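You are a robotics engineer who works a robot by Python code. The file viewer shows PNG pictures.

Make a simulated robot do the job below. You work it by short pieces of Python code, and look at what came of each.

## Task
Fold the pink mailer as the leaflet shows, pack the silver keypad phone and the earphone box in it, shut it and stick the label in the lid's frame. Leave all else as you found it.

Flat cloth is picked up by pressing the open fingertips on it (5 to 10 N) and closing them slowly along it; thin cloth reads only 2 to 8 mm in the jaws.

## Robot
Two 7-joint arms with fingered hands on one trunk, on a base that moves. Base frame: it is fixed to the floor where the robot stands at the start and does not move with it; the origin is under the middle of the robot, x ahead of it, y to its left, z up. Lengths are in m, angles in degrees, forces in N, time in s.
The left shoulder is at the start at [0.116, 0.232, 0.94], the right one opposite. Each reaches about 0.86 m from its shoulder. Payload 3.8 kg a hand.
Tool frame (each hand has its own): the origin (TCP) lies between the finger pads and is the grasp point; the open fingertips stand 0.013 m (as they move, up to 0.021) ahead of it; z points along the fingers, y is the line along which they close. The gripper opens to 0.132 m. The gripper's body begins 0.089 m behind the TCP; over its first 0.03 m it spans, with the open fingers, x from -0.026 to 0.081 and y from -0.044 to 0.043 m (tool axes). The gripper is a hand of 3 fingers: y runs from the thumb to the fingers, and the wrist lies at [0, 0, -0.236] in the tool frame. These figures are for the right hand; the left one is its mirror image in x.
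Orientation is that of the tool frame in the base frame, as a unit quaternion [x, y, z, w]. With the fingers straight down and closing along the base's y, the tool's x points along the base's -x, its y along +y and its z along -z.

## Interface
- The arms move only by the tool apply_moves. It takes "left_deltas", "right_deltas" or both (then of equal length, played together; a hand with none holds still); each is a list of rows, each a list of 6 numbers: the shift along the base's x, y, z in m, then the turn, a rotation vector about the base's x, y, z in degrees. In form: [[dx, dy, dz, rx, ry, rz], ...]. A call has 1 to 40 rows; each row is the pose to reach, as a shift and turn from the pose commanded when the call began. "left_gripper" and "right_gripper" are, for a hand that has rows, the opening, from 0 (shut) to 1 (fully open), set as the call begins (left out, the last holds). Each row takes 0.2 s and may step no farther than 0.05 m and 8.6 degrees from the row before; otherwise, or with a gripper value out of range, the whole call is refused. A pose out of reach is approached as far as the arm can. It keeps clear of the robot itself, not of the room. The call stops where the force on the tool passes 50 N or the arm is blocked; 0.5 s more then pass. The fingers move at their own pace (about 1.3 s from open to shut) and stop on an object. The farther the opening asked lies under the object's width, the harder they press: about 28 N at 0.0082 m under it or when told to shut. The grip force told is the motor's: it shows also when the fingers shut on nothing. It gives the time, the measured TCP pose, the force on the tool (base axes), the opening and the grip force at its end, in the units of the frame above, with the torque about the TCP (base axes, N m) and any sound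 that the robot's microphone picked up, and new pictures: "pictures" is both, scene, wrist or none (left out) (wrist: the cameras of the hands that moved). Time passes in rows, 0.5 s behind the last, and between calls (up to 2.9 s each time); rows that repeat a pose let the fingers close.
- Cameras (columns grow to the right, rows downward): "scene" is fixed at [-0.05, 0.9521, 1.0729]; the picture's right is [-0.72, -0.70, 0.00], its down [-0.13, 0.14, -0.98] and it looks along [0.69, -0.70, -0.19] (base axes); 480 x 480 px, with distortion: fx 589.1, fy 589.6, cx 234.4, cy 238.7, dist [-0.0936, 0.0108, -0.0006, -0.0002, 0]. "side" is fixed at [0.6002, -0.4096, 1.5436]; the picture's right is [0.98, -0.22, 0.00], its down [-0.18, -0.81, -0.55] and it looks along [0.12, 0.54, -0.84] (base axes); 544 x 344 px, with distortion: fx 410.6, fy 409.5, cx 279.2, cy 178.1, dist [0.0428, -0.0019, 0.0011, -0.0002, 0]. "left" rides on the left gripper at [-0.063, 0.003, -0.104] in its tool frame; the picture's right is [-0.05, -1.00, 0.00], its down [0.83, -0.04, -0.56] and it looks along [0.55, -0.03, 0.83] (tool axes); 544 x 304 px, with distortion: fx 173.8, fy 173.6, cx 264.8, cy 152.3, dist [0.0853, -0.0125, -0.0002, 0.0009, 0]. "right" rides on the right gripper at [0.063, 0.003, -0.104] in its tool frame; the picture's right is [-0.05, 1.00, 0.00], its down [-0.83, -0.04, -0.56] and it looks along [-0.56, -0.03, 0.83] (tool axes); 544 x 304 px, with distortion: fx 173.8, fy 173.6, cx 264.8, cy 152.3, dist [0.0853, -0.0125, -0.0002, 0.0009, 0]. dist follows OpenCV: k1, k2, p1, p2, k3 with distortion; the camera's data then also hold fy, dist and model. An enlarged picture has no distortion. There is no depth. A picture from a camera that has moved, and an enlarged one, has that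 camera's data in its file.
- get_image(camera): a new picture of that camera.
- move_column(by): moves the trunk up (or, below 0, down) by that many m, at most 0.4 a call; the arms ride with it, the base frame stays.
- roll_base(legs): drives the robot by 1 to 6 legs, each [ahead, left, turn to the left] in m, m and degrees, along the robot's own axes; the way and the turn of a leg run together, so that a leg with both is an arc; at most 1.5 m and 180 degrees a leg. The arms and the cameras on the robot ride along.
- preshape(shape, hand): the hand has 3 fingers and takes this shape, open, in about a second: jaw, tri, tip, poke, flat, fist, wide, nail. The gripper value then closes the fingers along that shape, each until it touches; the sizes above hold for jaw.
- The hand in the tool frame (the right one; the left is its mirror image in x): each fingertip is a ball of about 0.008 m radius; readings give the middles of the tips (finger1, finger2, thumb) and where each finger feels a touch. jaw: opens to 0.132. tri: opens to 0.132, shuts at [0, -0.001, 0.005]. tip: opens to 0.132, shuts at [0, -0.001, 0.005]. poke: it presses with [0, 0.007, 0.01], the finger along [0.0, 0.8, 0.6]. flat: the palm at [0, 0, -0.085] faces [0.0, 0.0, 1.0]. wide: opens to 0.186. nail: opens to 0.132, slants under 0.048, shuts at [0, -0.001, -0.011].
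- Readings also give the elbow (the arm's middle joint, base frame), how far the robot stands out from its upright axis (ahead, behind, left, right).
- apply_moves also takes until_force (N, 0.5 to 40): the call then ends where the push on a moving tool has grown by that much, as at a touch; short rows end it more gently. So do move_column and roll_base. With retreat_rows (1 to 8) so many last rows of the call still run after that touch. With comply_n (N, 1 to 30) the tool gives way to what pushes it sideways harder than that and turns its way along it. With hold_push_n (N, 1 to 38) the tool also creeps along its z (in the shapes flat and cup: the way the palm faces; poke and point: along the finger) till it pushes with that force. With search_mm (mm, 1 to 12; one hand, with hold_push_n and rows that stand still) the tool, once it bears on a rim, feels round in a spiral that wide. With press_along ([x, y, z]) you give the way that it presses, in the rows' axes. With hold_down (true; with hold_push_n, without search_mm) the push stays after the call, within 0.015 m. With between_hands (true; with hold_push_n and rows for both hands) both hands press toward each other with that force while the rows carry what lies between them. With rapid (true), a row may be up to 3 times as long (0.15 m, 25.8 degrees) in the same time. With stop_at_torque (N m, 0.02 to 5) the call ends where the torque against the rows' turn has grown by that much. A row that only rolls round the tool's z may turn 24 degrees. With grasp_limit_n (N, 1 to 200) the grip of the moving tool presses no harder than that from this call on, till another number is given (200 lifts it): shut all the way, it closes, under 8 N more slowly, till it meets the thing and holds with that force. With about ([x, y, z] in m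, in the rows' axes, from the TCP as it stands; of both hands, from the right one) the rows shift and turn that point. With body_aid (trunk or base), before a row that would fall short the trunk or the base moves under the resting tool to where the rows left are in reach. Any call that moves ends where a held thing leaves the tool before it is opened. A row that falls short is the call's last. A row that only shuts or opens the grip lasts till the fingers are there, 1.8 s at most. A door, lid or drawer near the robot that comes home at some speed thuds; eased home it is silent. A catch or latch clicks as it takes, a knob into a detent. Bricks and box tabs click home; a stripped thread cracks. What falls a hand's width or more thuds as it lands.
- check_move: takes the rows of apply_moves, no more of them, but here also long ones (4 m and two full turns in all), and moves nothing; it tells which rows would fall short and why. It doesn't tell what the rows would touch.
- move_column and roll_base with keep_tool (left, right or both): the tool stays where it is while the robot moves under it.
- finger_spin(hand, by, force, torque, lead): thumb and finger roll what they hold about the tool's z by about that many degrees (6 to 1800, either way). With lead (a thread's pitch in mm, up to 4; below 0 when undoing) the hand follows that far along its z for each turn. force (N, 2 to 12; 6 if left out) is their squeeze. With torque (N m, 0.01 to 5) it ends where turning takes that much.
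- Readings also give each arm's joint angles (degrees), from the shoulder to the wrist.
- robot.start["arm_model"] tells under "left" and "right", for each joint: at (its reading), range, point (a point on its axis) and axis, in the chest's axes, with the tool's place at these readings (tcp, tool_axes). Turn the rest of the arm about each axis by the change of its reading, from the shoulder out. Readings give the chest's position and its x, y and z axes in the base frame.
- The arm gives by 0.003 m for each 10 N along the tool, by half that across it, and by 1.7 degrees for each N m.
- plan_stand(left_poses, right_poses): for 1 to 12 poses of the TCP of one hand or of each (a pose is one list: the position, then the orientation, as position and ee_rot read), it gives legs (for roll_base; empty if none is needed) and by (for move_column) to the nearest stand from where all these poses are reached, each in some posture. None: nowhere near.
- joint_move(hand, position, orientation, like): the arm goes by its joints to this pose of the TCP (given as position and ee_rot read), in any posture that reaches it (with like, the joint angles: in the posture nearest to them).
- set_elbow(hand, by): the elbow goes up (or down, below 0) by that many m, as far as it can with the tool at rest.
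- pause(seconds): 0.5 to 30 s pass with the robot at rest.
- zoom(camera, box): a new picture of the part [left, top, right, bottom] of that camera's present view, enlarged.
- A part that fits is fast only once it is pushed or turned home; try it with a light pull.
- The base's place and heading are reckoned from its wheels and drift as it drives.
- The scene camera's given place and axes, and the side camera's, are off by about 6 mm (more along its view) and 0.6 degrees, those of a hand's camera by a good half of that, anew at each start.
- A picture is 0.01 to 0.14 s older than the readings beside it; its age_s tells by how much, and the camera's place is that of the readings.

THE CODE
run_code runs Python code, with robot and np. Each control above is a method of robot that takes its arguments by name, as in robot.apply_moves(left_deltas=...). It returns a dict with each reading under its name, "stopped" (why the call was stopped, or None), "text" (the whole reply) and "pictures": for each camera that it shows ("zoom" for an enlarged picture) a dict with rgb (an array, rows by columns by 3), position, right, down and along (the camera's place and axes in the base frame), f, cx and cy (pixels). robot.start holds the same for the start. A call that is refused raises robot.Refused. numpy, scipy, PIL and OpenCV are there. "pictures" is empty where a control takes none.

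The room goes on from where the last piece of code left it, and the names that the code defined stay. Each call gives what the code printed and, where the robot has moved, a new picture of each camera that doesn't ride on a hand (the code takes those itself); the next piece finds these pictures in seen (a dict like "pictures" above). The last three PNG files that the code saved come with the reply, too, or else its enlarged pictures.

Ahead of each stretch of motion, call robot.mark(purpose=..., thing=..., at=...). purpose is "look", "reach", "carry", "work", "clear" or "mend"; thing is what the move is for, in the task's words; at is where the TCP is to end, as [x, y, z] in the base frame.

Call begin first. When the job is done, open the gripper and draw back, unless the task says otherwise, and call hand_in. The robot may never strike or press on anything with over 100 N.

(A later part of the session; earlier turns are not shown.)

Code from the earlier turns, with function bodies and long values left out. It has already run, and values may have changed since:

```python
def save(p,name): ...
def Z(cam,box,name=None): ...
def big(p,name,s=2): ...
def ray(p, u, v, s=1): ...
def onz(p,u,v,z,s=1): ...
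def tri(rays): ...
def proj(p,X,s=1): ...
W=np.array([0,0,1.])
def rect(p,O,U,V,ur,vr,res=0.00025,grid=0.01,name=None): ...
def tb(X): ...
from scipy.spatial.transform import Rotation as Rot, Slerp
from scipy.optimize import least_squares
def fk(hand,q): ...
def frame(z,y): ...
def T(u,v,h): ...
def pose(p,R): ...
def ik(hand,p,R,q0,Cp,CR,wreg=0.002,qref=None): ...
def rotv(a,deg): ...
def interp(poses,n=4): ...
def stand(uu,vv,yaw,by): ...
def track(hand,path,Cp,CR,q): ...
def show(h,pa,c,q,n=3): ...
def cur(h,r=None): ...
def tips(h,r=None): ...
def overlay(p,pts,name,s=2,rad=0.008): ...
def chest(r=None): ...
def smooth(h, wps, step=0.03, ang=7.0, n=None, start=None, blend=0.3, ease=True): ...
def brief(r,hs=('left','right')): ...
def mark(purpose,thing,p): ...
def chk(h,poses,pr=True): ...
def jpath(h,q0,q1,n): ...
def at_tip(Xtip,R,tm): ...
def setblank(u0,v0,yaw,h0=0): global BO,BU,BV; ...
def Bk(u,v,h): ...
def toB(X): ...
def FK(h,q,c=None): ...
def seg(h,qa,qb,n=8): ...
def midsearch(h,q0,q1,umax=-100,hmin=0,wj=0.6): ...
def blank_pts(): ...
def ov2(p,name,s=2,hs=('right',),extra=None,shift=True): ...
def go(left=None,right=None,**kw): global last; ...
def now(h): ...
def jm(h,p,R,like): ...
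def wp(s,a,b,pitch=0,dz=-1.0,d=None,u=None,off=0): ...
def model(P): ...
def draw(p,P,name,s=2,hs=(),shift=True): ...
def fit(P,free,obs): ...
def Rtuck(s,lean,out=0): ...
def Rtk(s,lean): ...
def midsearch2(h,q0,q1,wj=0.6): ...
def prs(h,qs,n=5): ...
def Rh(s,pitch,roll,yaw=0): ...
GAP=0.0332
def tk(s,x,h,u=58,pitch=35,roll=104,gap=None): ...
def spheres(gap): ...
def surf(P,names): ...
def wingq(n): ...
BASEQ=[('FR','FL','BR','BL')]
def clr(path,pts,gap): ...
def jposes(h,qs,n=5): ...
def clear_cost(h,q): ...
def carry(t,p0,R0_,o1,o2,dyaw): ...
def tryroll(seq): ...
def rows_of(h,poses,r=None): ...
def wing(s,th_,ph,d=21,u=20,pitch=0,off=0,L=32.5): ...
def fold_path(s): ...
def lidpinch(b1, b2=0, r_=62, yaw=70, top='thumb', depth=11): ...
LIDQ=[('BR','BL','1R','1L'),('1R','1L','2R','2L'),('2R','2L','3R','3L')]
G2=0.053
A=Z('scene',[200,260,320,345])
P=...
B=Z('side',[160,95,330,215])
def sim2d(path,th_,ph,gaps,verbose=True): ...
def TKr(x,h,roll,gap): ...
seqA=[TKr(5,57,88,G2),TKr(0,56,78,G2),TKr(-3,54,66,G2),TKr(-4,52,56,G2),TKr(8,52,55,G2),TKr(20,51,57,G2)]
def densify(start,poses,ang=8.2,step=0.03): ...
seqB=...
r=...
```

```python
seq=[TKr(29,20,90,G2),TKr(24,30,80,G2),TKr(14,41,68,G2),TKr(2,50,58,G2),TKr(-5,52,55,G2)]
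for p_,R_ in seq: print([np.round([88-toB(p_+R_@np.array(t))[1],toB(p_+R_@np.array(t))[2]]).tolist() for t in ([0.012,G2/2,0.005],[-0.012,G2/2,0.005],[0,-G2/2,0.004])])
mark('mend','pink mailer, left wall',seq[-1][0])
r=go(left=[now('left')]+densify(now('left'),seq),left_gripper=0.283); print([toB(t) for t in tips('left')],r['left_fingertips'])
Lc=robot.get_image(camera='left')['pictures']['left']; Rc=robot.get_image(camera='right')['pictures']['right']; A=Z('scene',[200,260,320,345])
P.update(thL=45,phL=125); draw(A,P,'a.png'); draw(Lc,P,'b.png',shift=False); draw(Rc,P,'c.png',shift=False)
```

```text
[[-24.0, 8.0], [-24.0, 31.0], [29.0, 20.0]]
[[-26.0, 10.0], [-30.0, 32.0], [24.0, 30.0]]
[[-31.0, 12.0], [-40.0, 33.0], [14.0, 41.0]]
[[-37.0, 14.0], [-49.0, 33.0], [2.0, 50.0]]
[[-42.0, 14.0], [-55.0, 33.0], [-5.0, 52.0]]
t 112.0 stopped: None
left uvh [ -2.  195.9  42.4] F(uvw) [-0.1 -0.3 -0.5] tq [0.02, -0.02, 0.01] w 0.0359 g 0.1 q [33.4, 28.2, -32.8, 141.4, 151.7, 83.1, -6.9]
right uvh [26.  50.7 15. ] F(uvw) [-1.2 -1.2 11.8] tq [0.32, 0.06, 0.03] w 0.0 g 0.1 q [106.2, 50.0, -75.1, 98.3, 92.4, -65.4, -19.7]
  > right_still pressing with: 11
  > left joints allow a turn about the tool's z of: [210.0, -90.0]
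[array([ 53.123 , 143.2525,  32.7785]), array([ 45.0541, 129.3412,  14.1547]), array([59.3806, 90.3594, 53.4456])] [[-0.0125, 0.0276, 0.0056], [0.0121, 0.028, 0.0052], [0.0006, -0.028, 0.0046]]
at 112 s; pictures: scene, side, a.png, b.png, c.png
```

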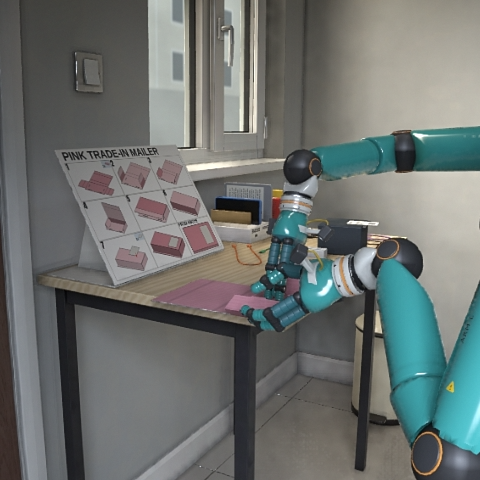

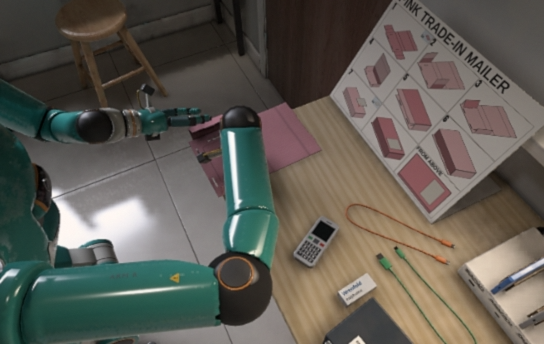

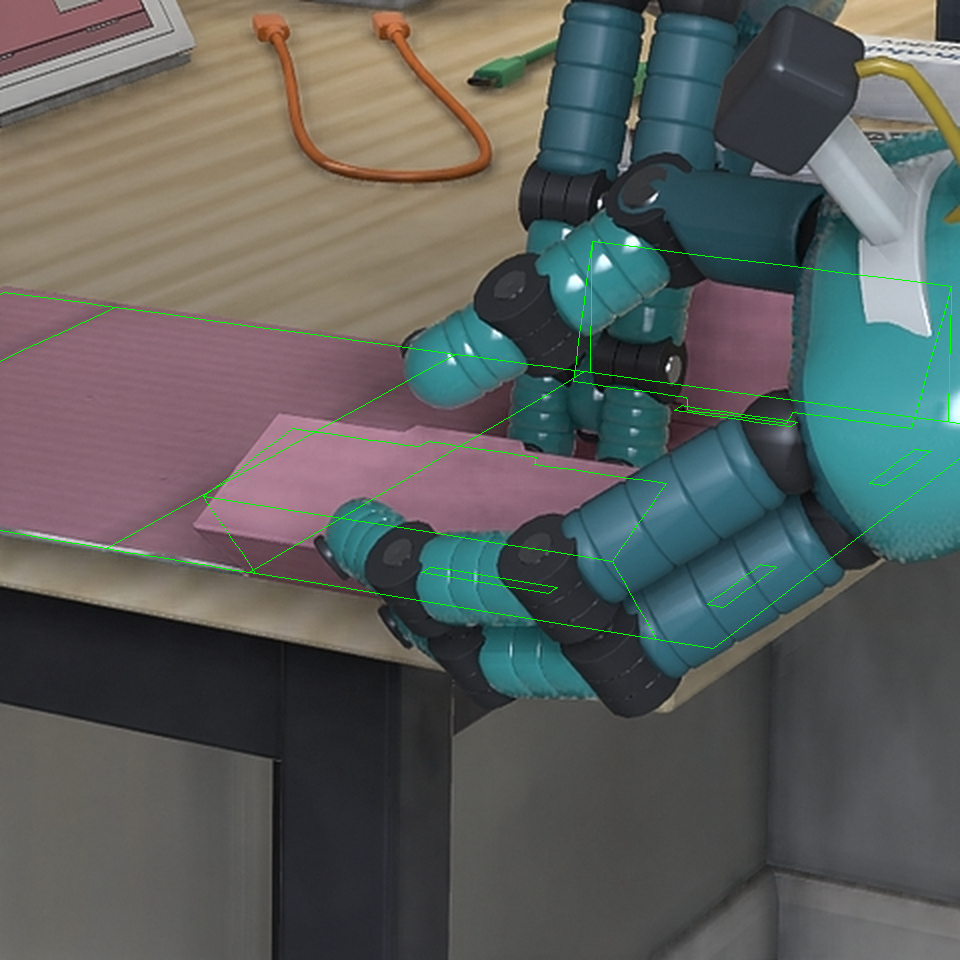

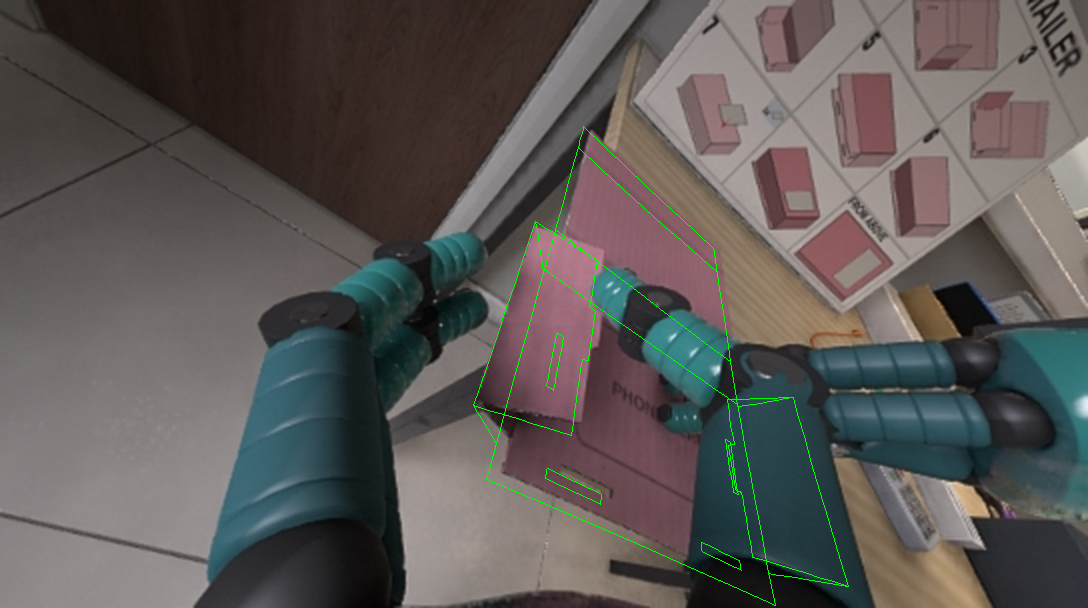

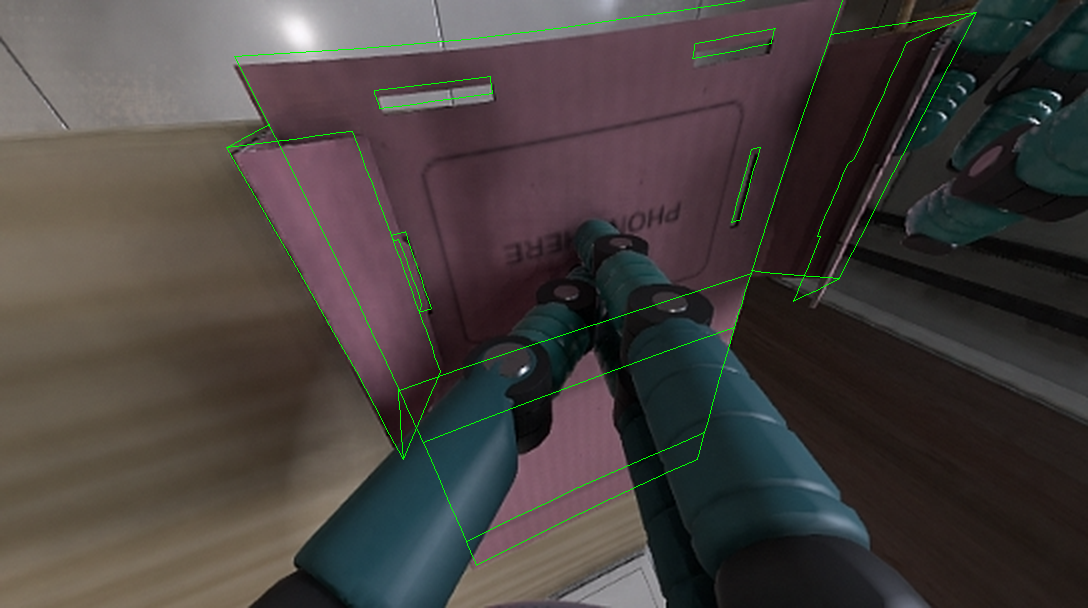

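```python
P.update(thL=34,phL=119)
def LF(x,h,roll,gap=GAP,pitch=22,u=54):
    R=Rh(1,pitch,roll); return Bk(u,88-x,h)-R@np.array([0.012,gap/2,0.005]),R
a0=LF(-46,13,47)
s1=[LF(-42,9.5,45),LF(-34,9,45),LF(-26,10,45),LF(-19,13,45),LF(-13,15.5,45),LF(-9,17,46),LF(-7.5,17,50)]
s2=[LF(-7.5,16,58),LF(-8,14.5,66),LF(-8.5,13,74),LF(-9,11.5,82),LF(-9.3,9.5,89),LF(-9.6,7.5,94),LF(-9.8,6,96)]
sim2d([a0]+s1+s2,34,119,[GAP]*15); t=chk('left',[a0]+s1+s2)
if 'every' in t:
    mark('mend','pink mailer, left wall',s2[-1][0])
    r=go(left=densify(now('left'),[a0],ang=6))
    r=go(left=[a0]+densify(a0,s1),left_gripper=0.133); print([toB(t) for t in tips('left')],r['left_fingertips'])
    P.update(thL=95,phL=119)
    draw(robot.get_image(camera='left')['pictures']['left'],P,'b.png',shift=False); draw(robot.get_image(camera='right')['pictures']['right'],P,'c.png',shift=False); draw(Z('scene',[200,260,320,345]),P,'a.png')
```

```text
th,ph [ 34. 119.] tip [ 7.3 35.1] balls [[-42.0, 9.0], [-59.0, 25.0], [-27.0, 40.0]]
th,ph [ 34. 119.] tip [ 7.3 35.1] balls [[-34.0, 9.0], [-51.0, 25.0], [-19.0, 39.0]]
th,ph [ 41. 119.] tip [11.7 34. ] balls [[-26.0, 10.0], [-43.0, 26.0], [-11.0, 40.0]]
th,ph [ 59. 119.] tip [21.5 28.8] balls [[-19.0, 13.0], [-36.0, 29.0], [-4.0, 43.0]]
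th,ph [ 78. 119.] tip [29.8 20. ] balls [[-13.0, 15.0], [-30.0, 31.0], [2.0, 46.0]]
th,ph [ 92. 119.] tip [33.7 12.4] balls [[-9.0, 17.0], [-26.0, 33.0], [7.0, 47.0]]
th,ph [ 97. 119.] tip [34.7  9.3] balls [[-8.0, 17.0], [-23.0, 34.0], [10.0, 46.0]]
th,ph [ 98. 119.] tip [34.8  9. ] balls [[-8.0, 16.0], [-20.0, 35.0], [14.0, 42.0]]
th,ph [ 96. 119.] tip [34.6  9.7] balls [[-8.0, 14.0], [-18.0, 35.0], [17.0, 38.0]]
th,ph [ 95. 120.] tip [34.  10.3] balls [[-8.0, 13.0], [-15.0, 34.0], [20.0, 33.0]]
th,ph [ 93. 130.] tip [29.6  6.2] balls [[-9.0, 11.0], [-12.0, 34.0], [22.0, 27.0]]
th,ph [ 92. 138.] tip [25.8  3.2] balls [[-9.0, 10.0], [-10.0, 32.0], [24.0, 22.0]]
th,ph [ 93. 143.] tip [22.9  0.3] balls [[-10.0, 7.0], [-8.0, 30.0], [24.0, 17.0]]
th,ph [ 94. 145.] tip [21.8 -0.6] balls [[-10.0, 6.0], [-7.0, 28.0], [24.0, 14.0]]
every row is in reach
t 112.9 stopped: None
left uvh [  4.  210.3  35.9] F(uvw) [-0.1 -0.1  0.8] tq [0.01, -0.01, 0.0] w 0.0359 g 0.1 q [30.7, 28.5, -29.1, 140.9, 153.6, 79.4, -0.3]
right uvh [26.  50.6 14.9] F(uvw) [-1.  -2.1 11.9] tq [0.3, 0.03, 0.0] w 0.0 g 0.0 q [106.2, 50.0, -75.1, 98.3, 92.4, -65.4, -19.7]
  > right_still pressing with: 11
  > left joints allow a turn about the tool's z of: [220.0, -90.0]
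t 115.2 stopped: None
left uvh [  7.7 172.   38.7] F(uvw) [1.3 2.1 1.3] tq [0.06, 0.03, -0.01] w 0.0164 g 0.1 q [35.4, 23.0, -34.5, 138.0, 148.5, 83.3, -3.7]
right uvh [26.  50.7 15. ] F(uvw) [-1.5 -2.6 12.2] tq [0.3, 0.03, 0.05] w 0.0 g 0.0 q [106.2, 50.0, -75.1, 98.3, 92.4, -65.4, -19.7]
  > left_touch: [-, [0.0157, 0.0134, 0.0064], -]
  > right_still pressing with: 11
  > left joints allow a turn about the tool's z of: [210.0, -90.0]
[array([ 62.0934, 109.8047,  33.2885]), array([56.2469, 95.055 , 16.0434]), array([65.377 , 75.6077, 45.8719])] [[-0.0122, 0.0168, 0.0049], [0.0112, 0.0174, 0.006], [0.0002, -0.0176, 0.0037]]
at 116 s; pictures: scene, side, b.png, c.png, a.png
```

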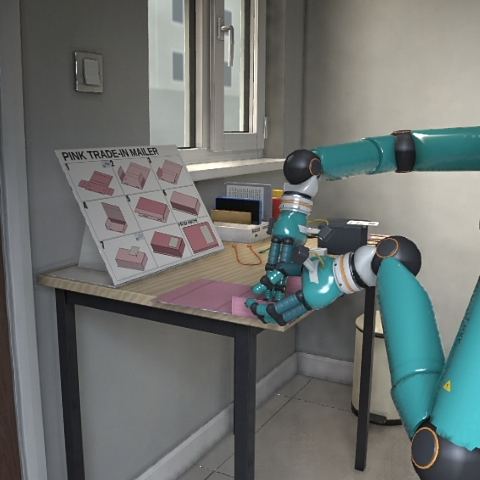

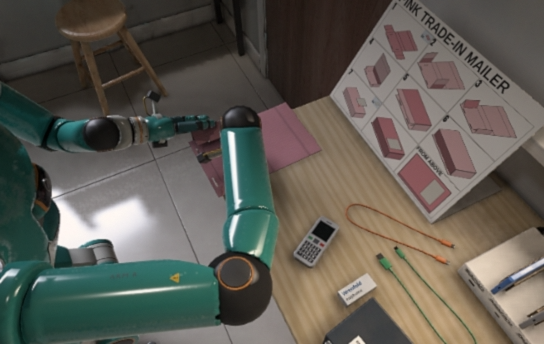

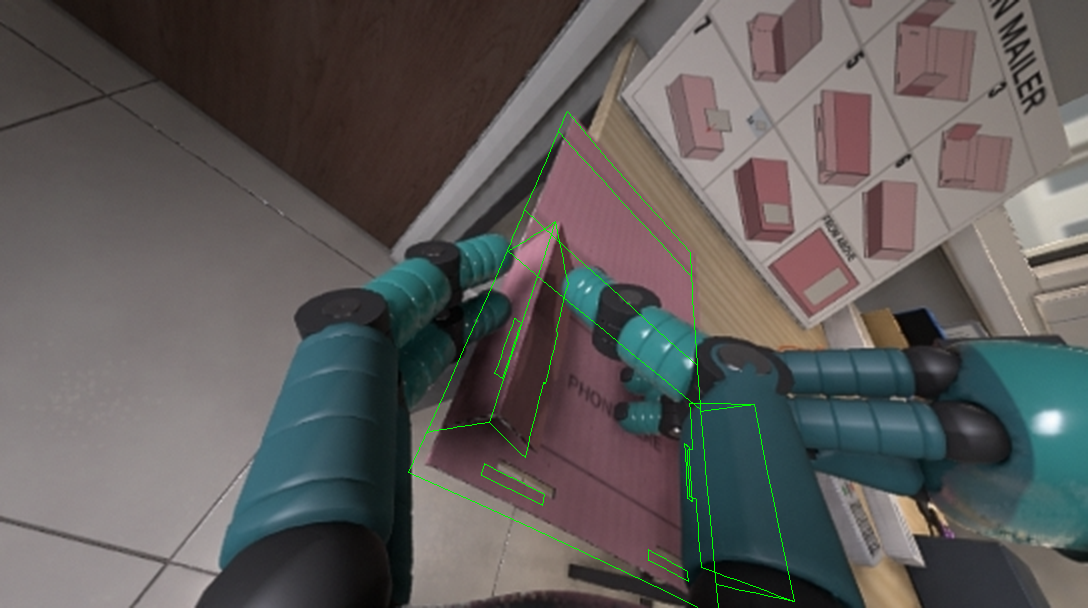

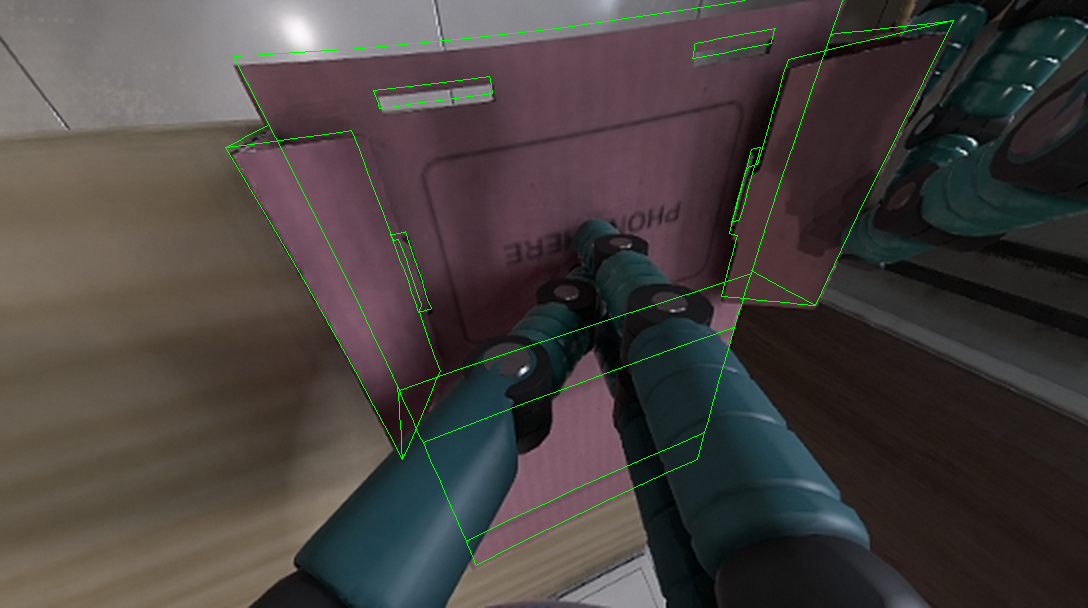

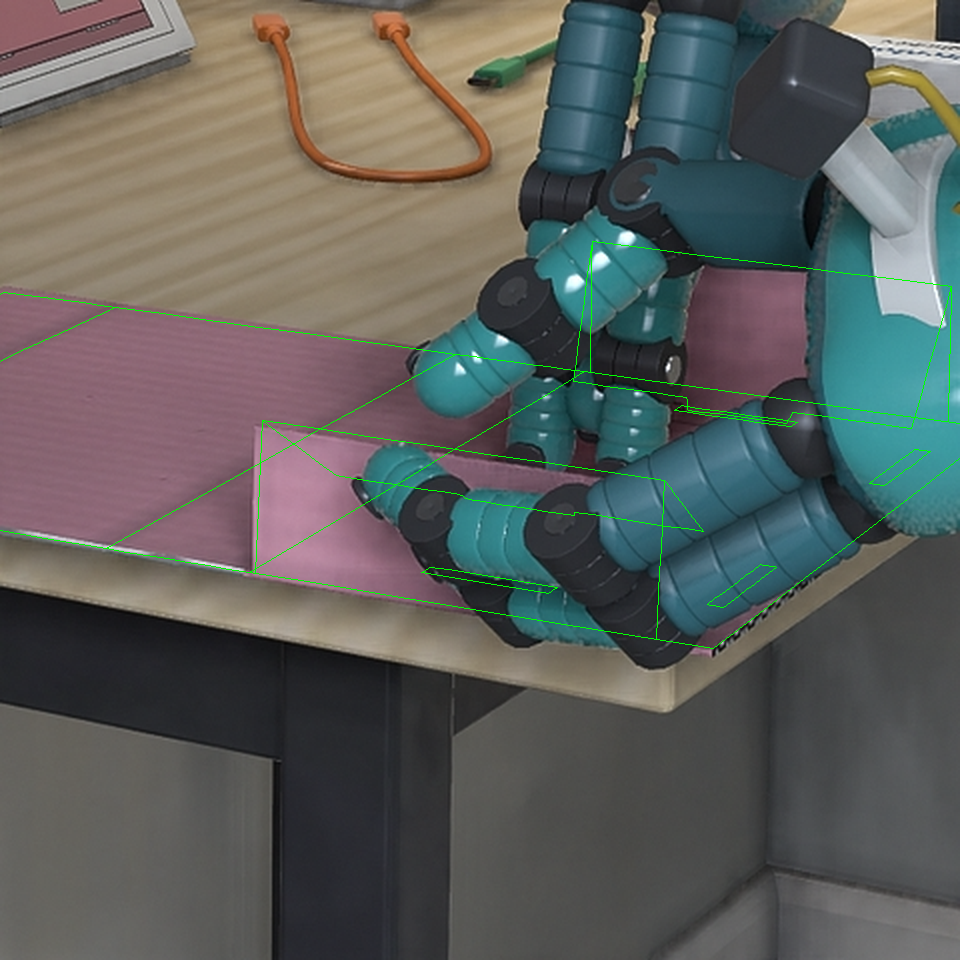

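```python
s2=[LF(-7.5,16,58),LF(-7.8,14.5,66),LF(-8.2,13,74),LF(-8.5,11.5,82),LF(-8.8,9.5,89),LF(-9,7.5,94),LF(-9.2,6,96)]
r=go(left=densify(now('left'),s2,ang=8.4)); print([toB(t) for t in tips('left')],r['left_fingertips'])
big(Z('right',[335,60,425,150]),'a.png'); big(Z('left',[245,140,335,230]),'b.png'); big(Z('scene',[220,275,300,335]),'c.png')
```

```text
t 117.4 stopped: None
left uvh [  3.2 159.9  19.2] F(uvw) [-0.2  0.7  0.9] tq [0.0, -0.02, 0.0] w 0.0176 g 0.1 q [45.1, 34.5, -47.9, 135.9, 150.3, 91.1, -32.5]
right uvh [26.  50.7 15. ] F(uvw) [-0.6 -2.  11.3] tq [0.29, 0.04, 0.03] w 0.0 g 0.1 q [106.2, 50.0, -75.1, 98.3, 92.4, -65.4, -19.7]
  > left_touch: [[-0.0114, 0.0098, 0.006], [0.0111, 0.0088, 0.0045], [0.0055, -0.0118, 0.0056]]
  > right_still pressing with: 11
  > left joints allow a turn about the tool's z of: [170.0, -130.0]
[array([63.8037, 92.9758, 27.5845]), array([53.8565, 95.2032,  5.8373]), array([55.0978, 59.736 , 14.0592])] [[-0.0122, 0.0171, 0.0061], [0.0118, 0.0169, 0.0052], [0.0002, -0.0176, 0.0037]]
at 117 s; pictures: scene, side, a.png, b.png, c.png
```

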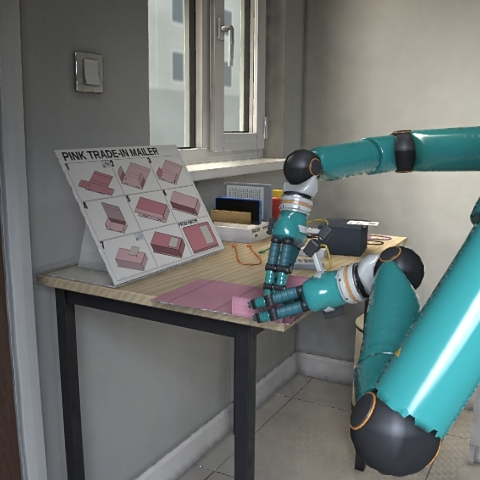

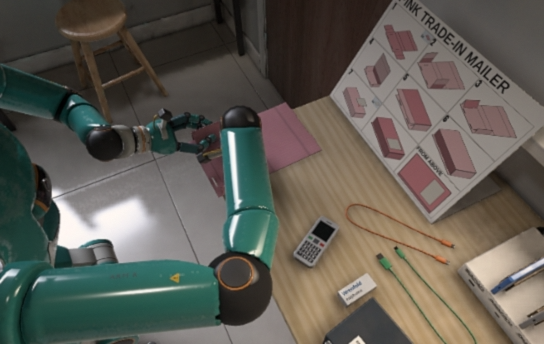

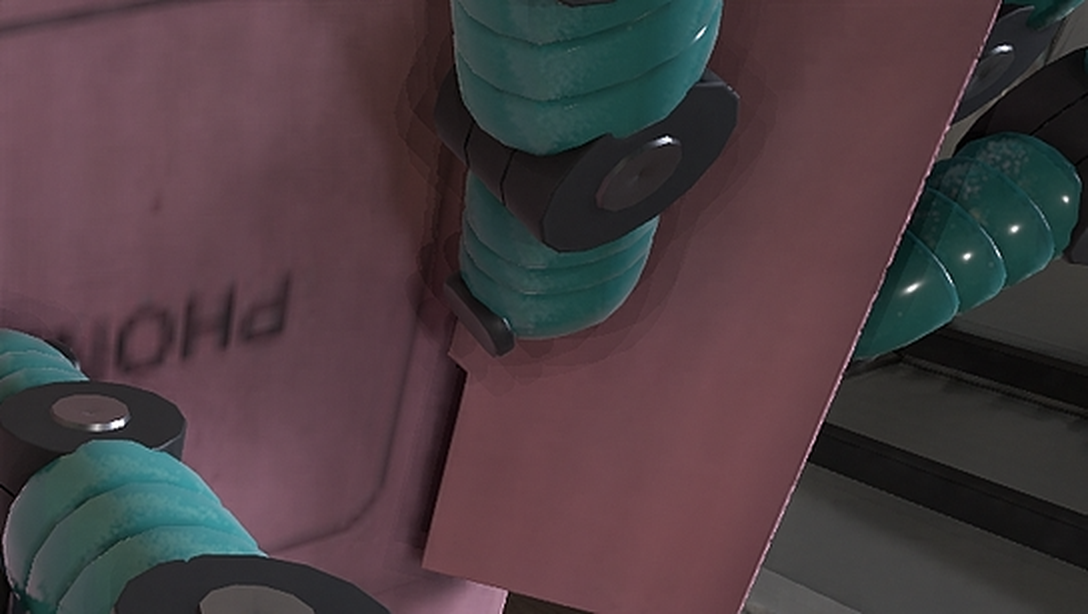

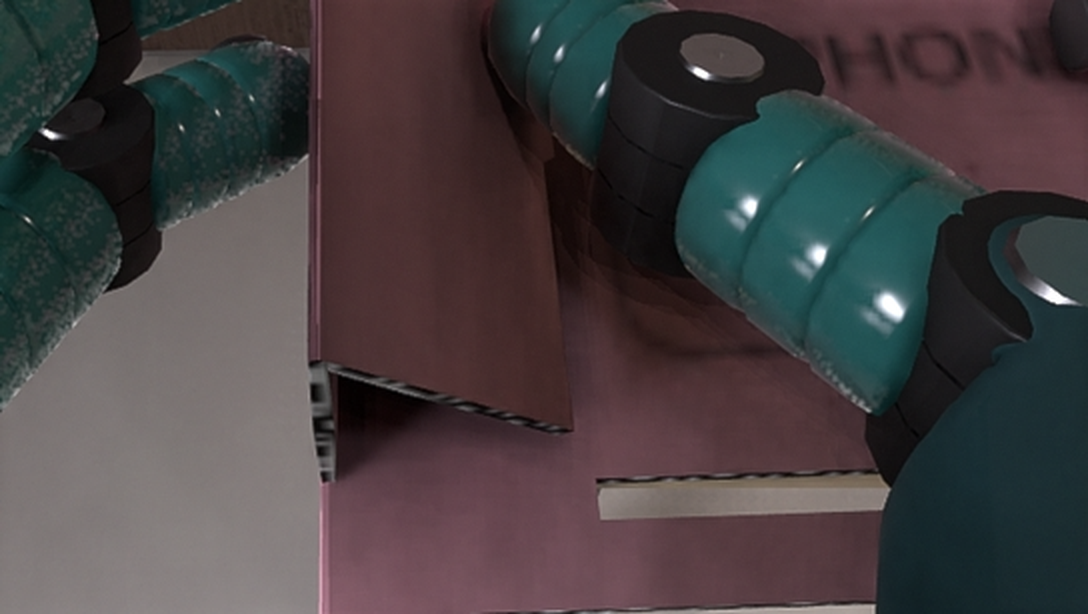

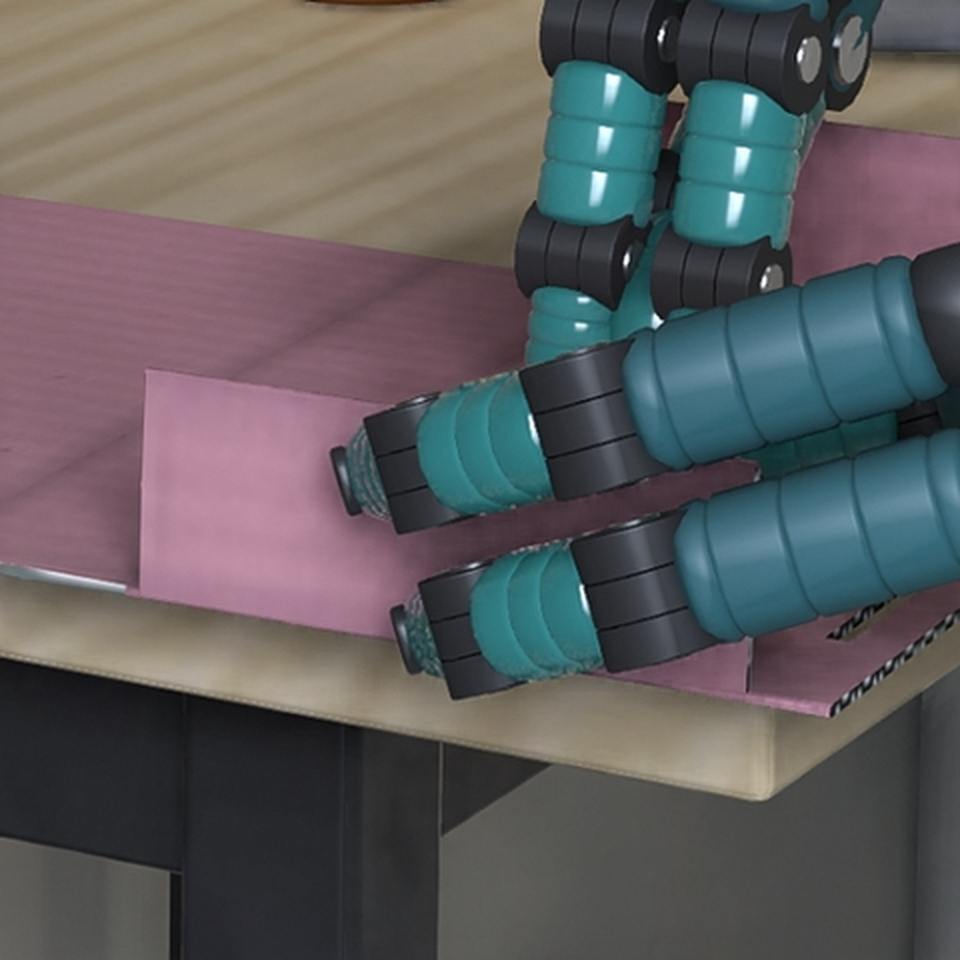

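```python
p,R=now('left')
r=go(left=[(p+BV*d/1000-W*d/1500,R) for d in (0.8,1.6,2.3,2.3)],left_gripper=0.103); print([toB(t) for t in tips('left')],r['left_fingertips'])
big(Z('right',[335,60,425,150]),'a.png'); big(Z('left',[245,140,335,230]),'b.png')
```

```text
t 118.9 stopped: None
left uvh [  2.6 162.4  18.5] F(uvw) [0.5 1.9 4.2] tq [-0.02, -0.03, 0.01] w 0.0148 g 6.1 q [44.6, 34.9, -47.6, 136.0, 150.2, 90.5, -32.0]
right uvh [25.9 50.8 15. ] F(uvw) [-0.6 -1.1 12.2] tq [0.28, 0.02, 0.06] w 0.0 g 0.0 q [106.2, 50.0, -75.1, 98.3, 92.4, -65.4, -19.7]
  > left_touch: [[-0.0124, 0.0084, 0.0047], [0.0108, 0.0065, 0.0046], [0.0035, -0.0079, 0.0039]]
  > right_still pressing with: 11
  > left joints allow a turn about the tool's z of: [170.0, -130.0]
  > heard: click
[array([62.4133, 92.6929, 27.3205]), array([52.3725, 94.0169,  4.9713]), array([54.7622, 65.6427, 13.8981])] [[-0.0126, 0.0142, 0.0052], [0.0119, 0.0132, 0.0043], [0.0001, -0.0142, 0.0036]]
at 119 s; pictures: scene, side, a.png, b.png
```

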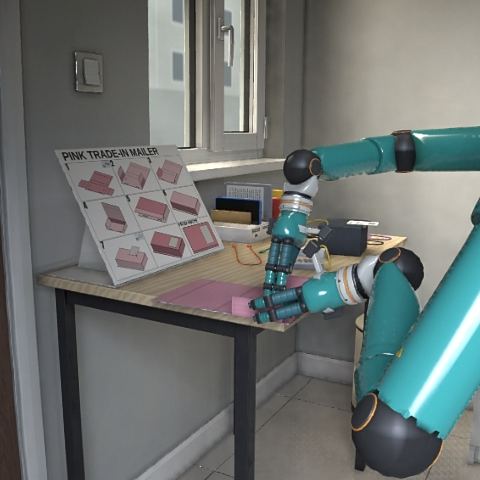

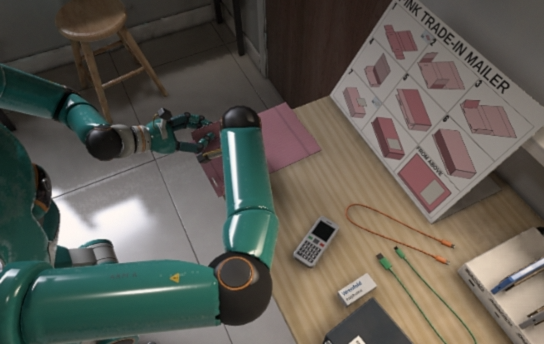

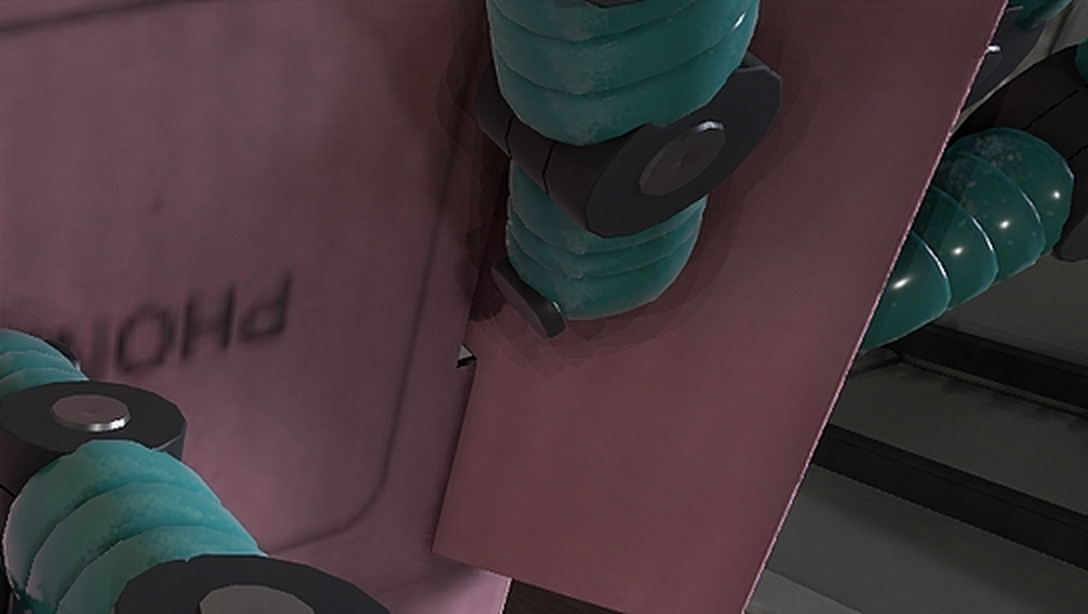

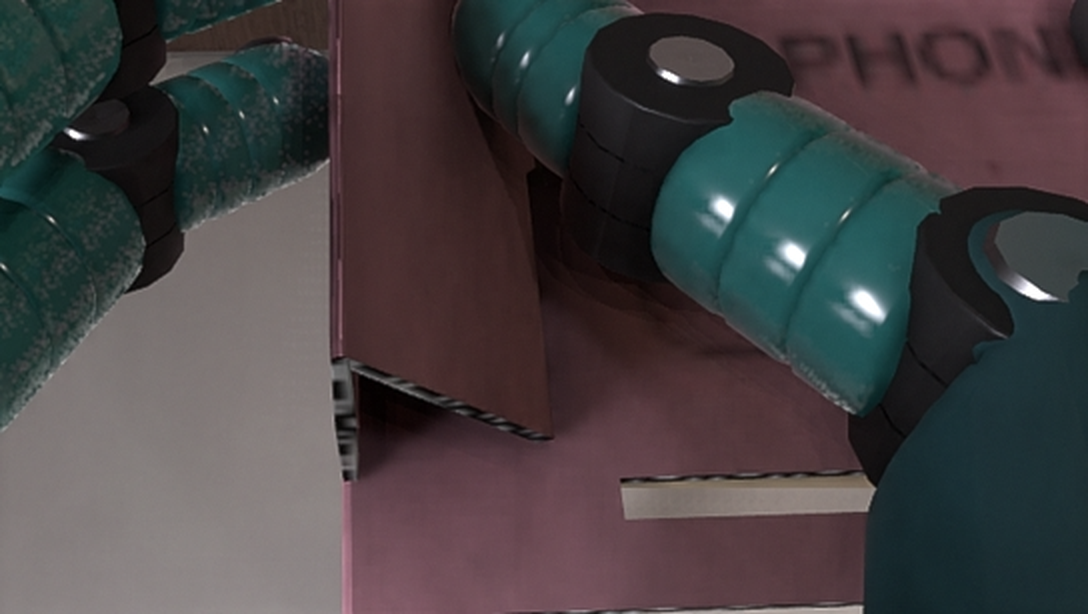

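```python
p,R=now('left')
mark('clear','pink mailer, left wall',p+0.036*W)
r=go(left=[(p,R),(p+0.002*W,R),(p+0.008*W,R),(p+0.02*W,R),(p+0.032*W,R)],left_gripper=0.2); print([toB(t) for t in tips('left')])
big(Z('right',[335,60,425,150]),'a.png'); big(Z('scene',[220,265,330,335]),'b.png')
```

```text
t 121.4 stopped: None
left uvh [  3.4 159.8  46.1] F(uvw) [0.1 0.2 0.3] tq [0.01, -0.02, -0.01] w 0.0259 g 0.1 q [46.9, 33.0, -45.0, 139.0, 152.7, 95.0, -37.0]
right uvh [25.9 50.8 15. ] F(uvw) [-1.6 -2.1 10.7] tq [0.3, 0.02, 0.01] w 0.0 g 0.1 q [106.1, 50.0, -75.2, 98.3, 92.3, -65.4, -19.7]
  > right_still pressing with: 11
  > left joints allow a turn about the tool's z of: [160.0, -120.0]
[array([63.8602, 96.9745, 54.1462]), array([53.6217, 99.2163, 32.6268]), array([55.2868, 54.7974, 40.5213])]
at 121 s; pictures: scene, side, a.png, b.png
```

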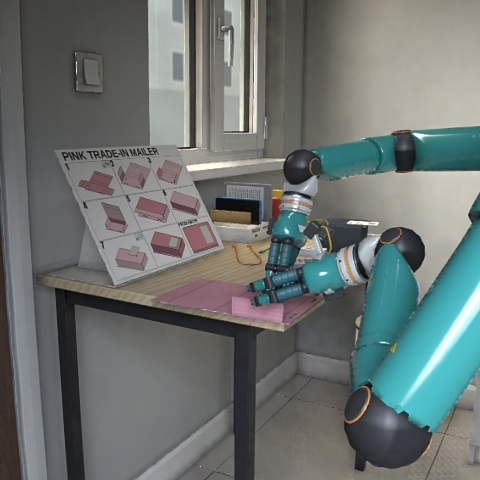

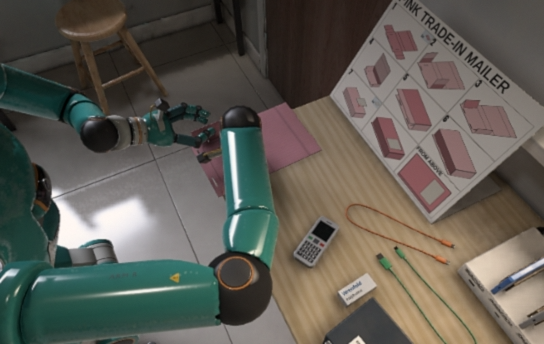

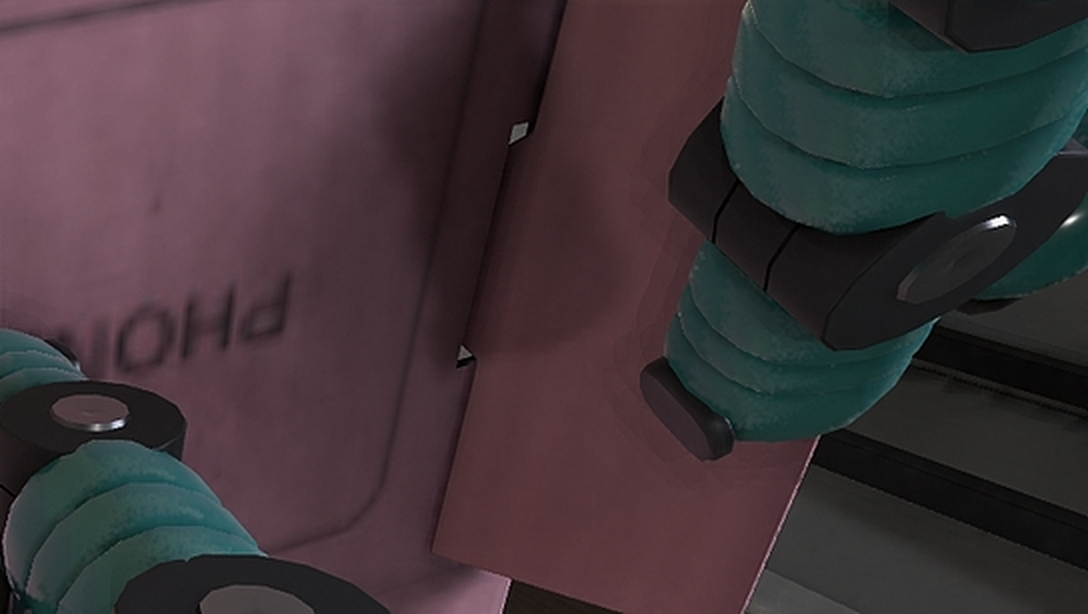

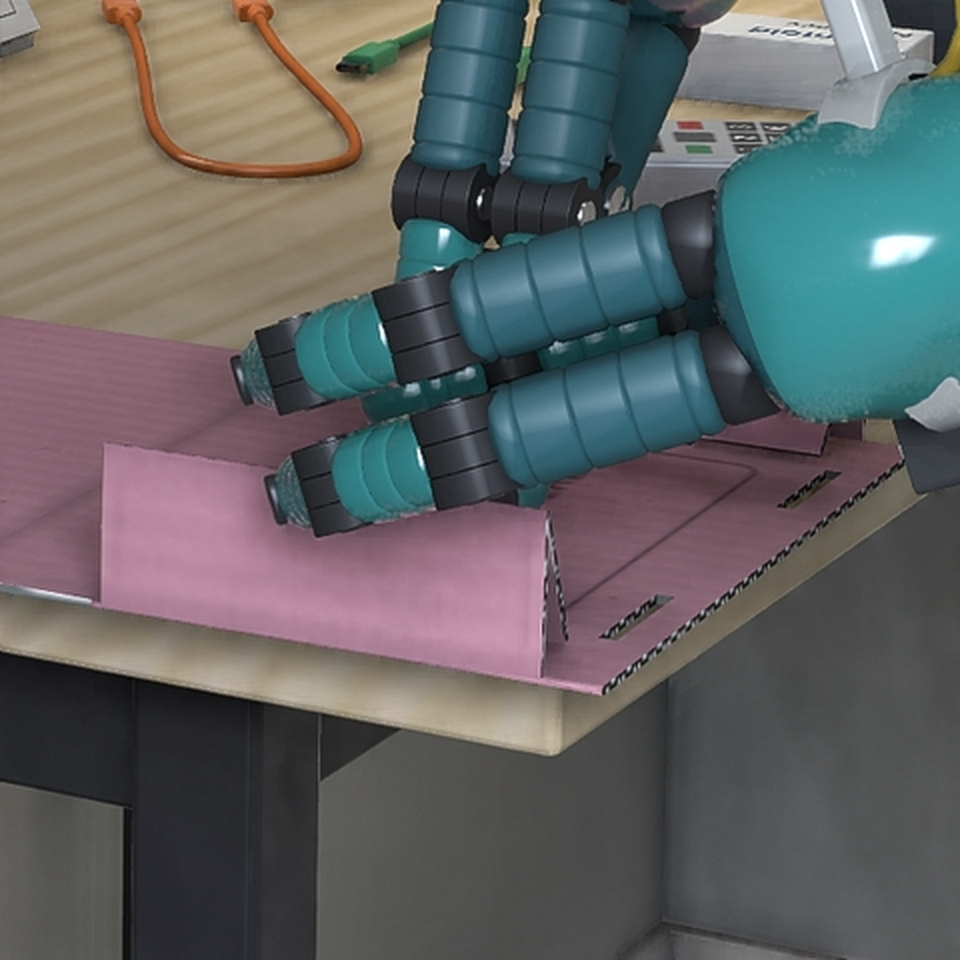

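```python
P.update(thL=92,phL=150,u0=-42,v0=80.3); setblank(-42,80.3,3.4)
p,R=now('left'); g=lidpinch(0,depth=10); pre=(g[0]+0.022*BV,g[1])
path=smooth('left',[(p+0.018*W+0.008*BV,R),(Bk(115,150,62),Rh(1,5,70,32)),(g[0]+0.05*BV+0.004*W-0.008*BU,g[1]),pre],start=(p,R),step=0.025,ang=8)
print(len(path),clr(path,surf(P,wingq('L')+BASEQ+LIDQ),0.042))
t=chk('left',path+[g]+[lidpinch(b) for b in (30,60,85)])
if 'every' in t:
    mark('reach','pink mailer, lid',pre[0])
    r=go(left=path,pictures='wrist')
    draw(Z('scene',[110,240,330,380]),P,'a.png',hs=['left']); big(Z('left',[225,220,315,304]),'b.png'); draw(r['pictures']['left'],P,'c.png',hs=['left'],shift=False)
```

```text
18 [17, 21, 22, 26, 34, 42, 44, 44, 46, 48, 44, 40, 36, 33, 31, 27, 16, 13]
left hand would fall short: row 3 (row 3: joint 4, 5 at its end (1 is at the shoulder); short by 0.006 m and 2.0 degrees; another posture of the arm reaches the last pose; with body_aid the robot looks for a place from which the rows are in reach)
at 121 s; pictures: scene, side
```

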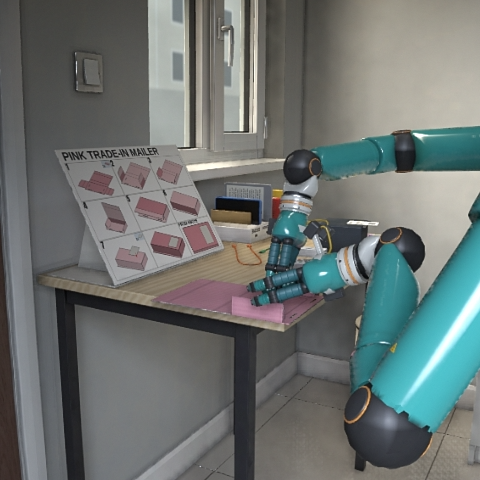

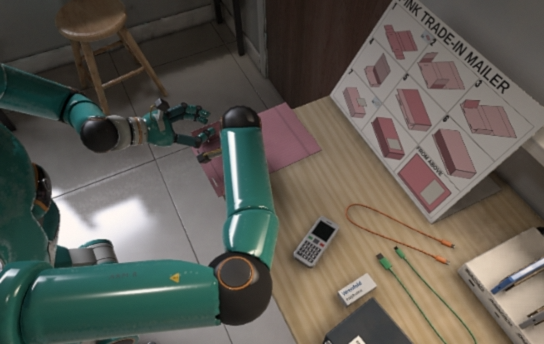

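```python
path=smooth('left',[(p+0.016*W+0.008*BV+0.02*BU,Rh(1,14,94,2)),(Bk(130,150,60),Rh(1,3,70,30)),(g[0]+0.048*BV+0.004*W-0.005*BU,g[1]),pre],start=(p,R),step=0.025,ang=8)
cl=clr(path,surf(P,wingq('L')+BASEQ+LIDQ),0.042); print(len(path),cl)
t=chk('left',path+[g]+[lidpinch(b) for b in (30,60,85)])
if 'every' in t and min(cl)>6:
    mark('reach','pink mailer, lid',pre[0])
    r=go(left=path,pictures='wrist')
    draw(Z('scene',[110,240,330,380]),P,'a.png',hs=['left']); big(Z('left',[225,220,315,304]),'b.png'); draw(r['pictures']['left'],P,'c.png',hs=['left'],shift=False)
```

```text
18 [13, 21, 20, 24, 33, 42, 45, 47, 48, 48, 43, 38, 35, 32, 29, 26, 16, 13]
every row is in reach
t 125.5 stopped: None
left uvh [150.5 192.2   0. ] F(uvw) [ 0.3 -0.8 -0.6] tq [-0.03, 0.0, -0.01] w 0.0258 g 0.1 q [55.7, 43.2, -21.5, 65.0, 143.8, -54.5, 79.4]
right uvh [26.1 50.9 15. ] F(uvw) [-0.5 -1.4 10.5] tq [0.33, 0.02, 0.04] w 0.0 g 0.0 q [106.3, 50.0, -75.1, 98.3, 92.4, -65.4, -19.6]
  > right_still pressing with: 11
  > left joints allow a turn about the tool's z of: [260.0, -100.0]
at 125 s; pictures: scene, side, a.png, b.png, c.png
```

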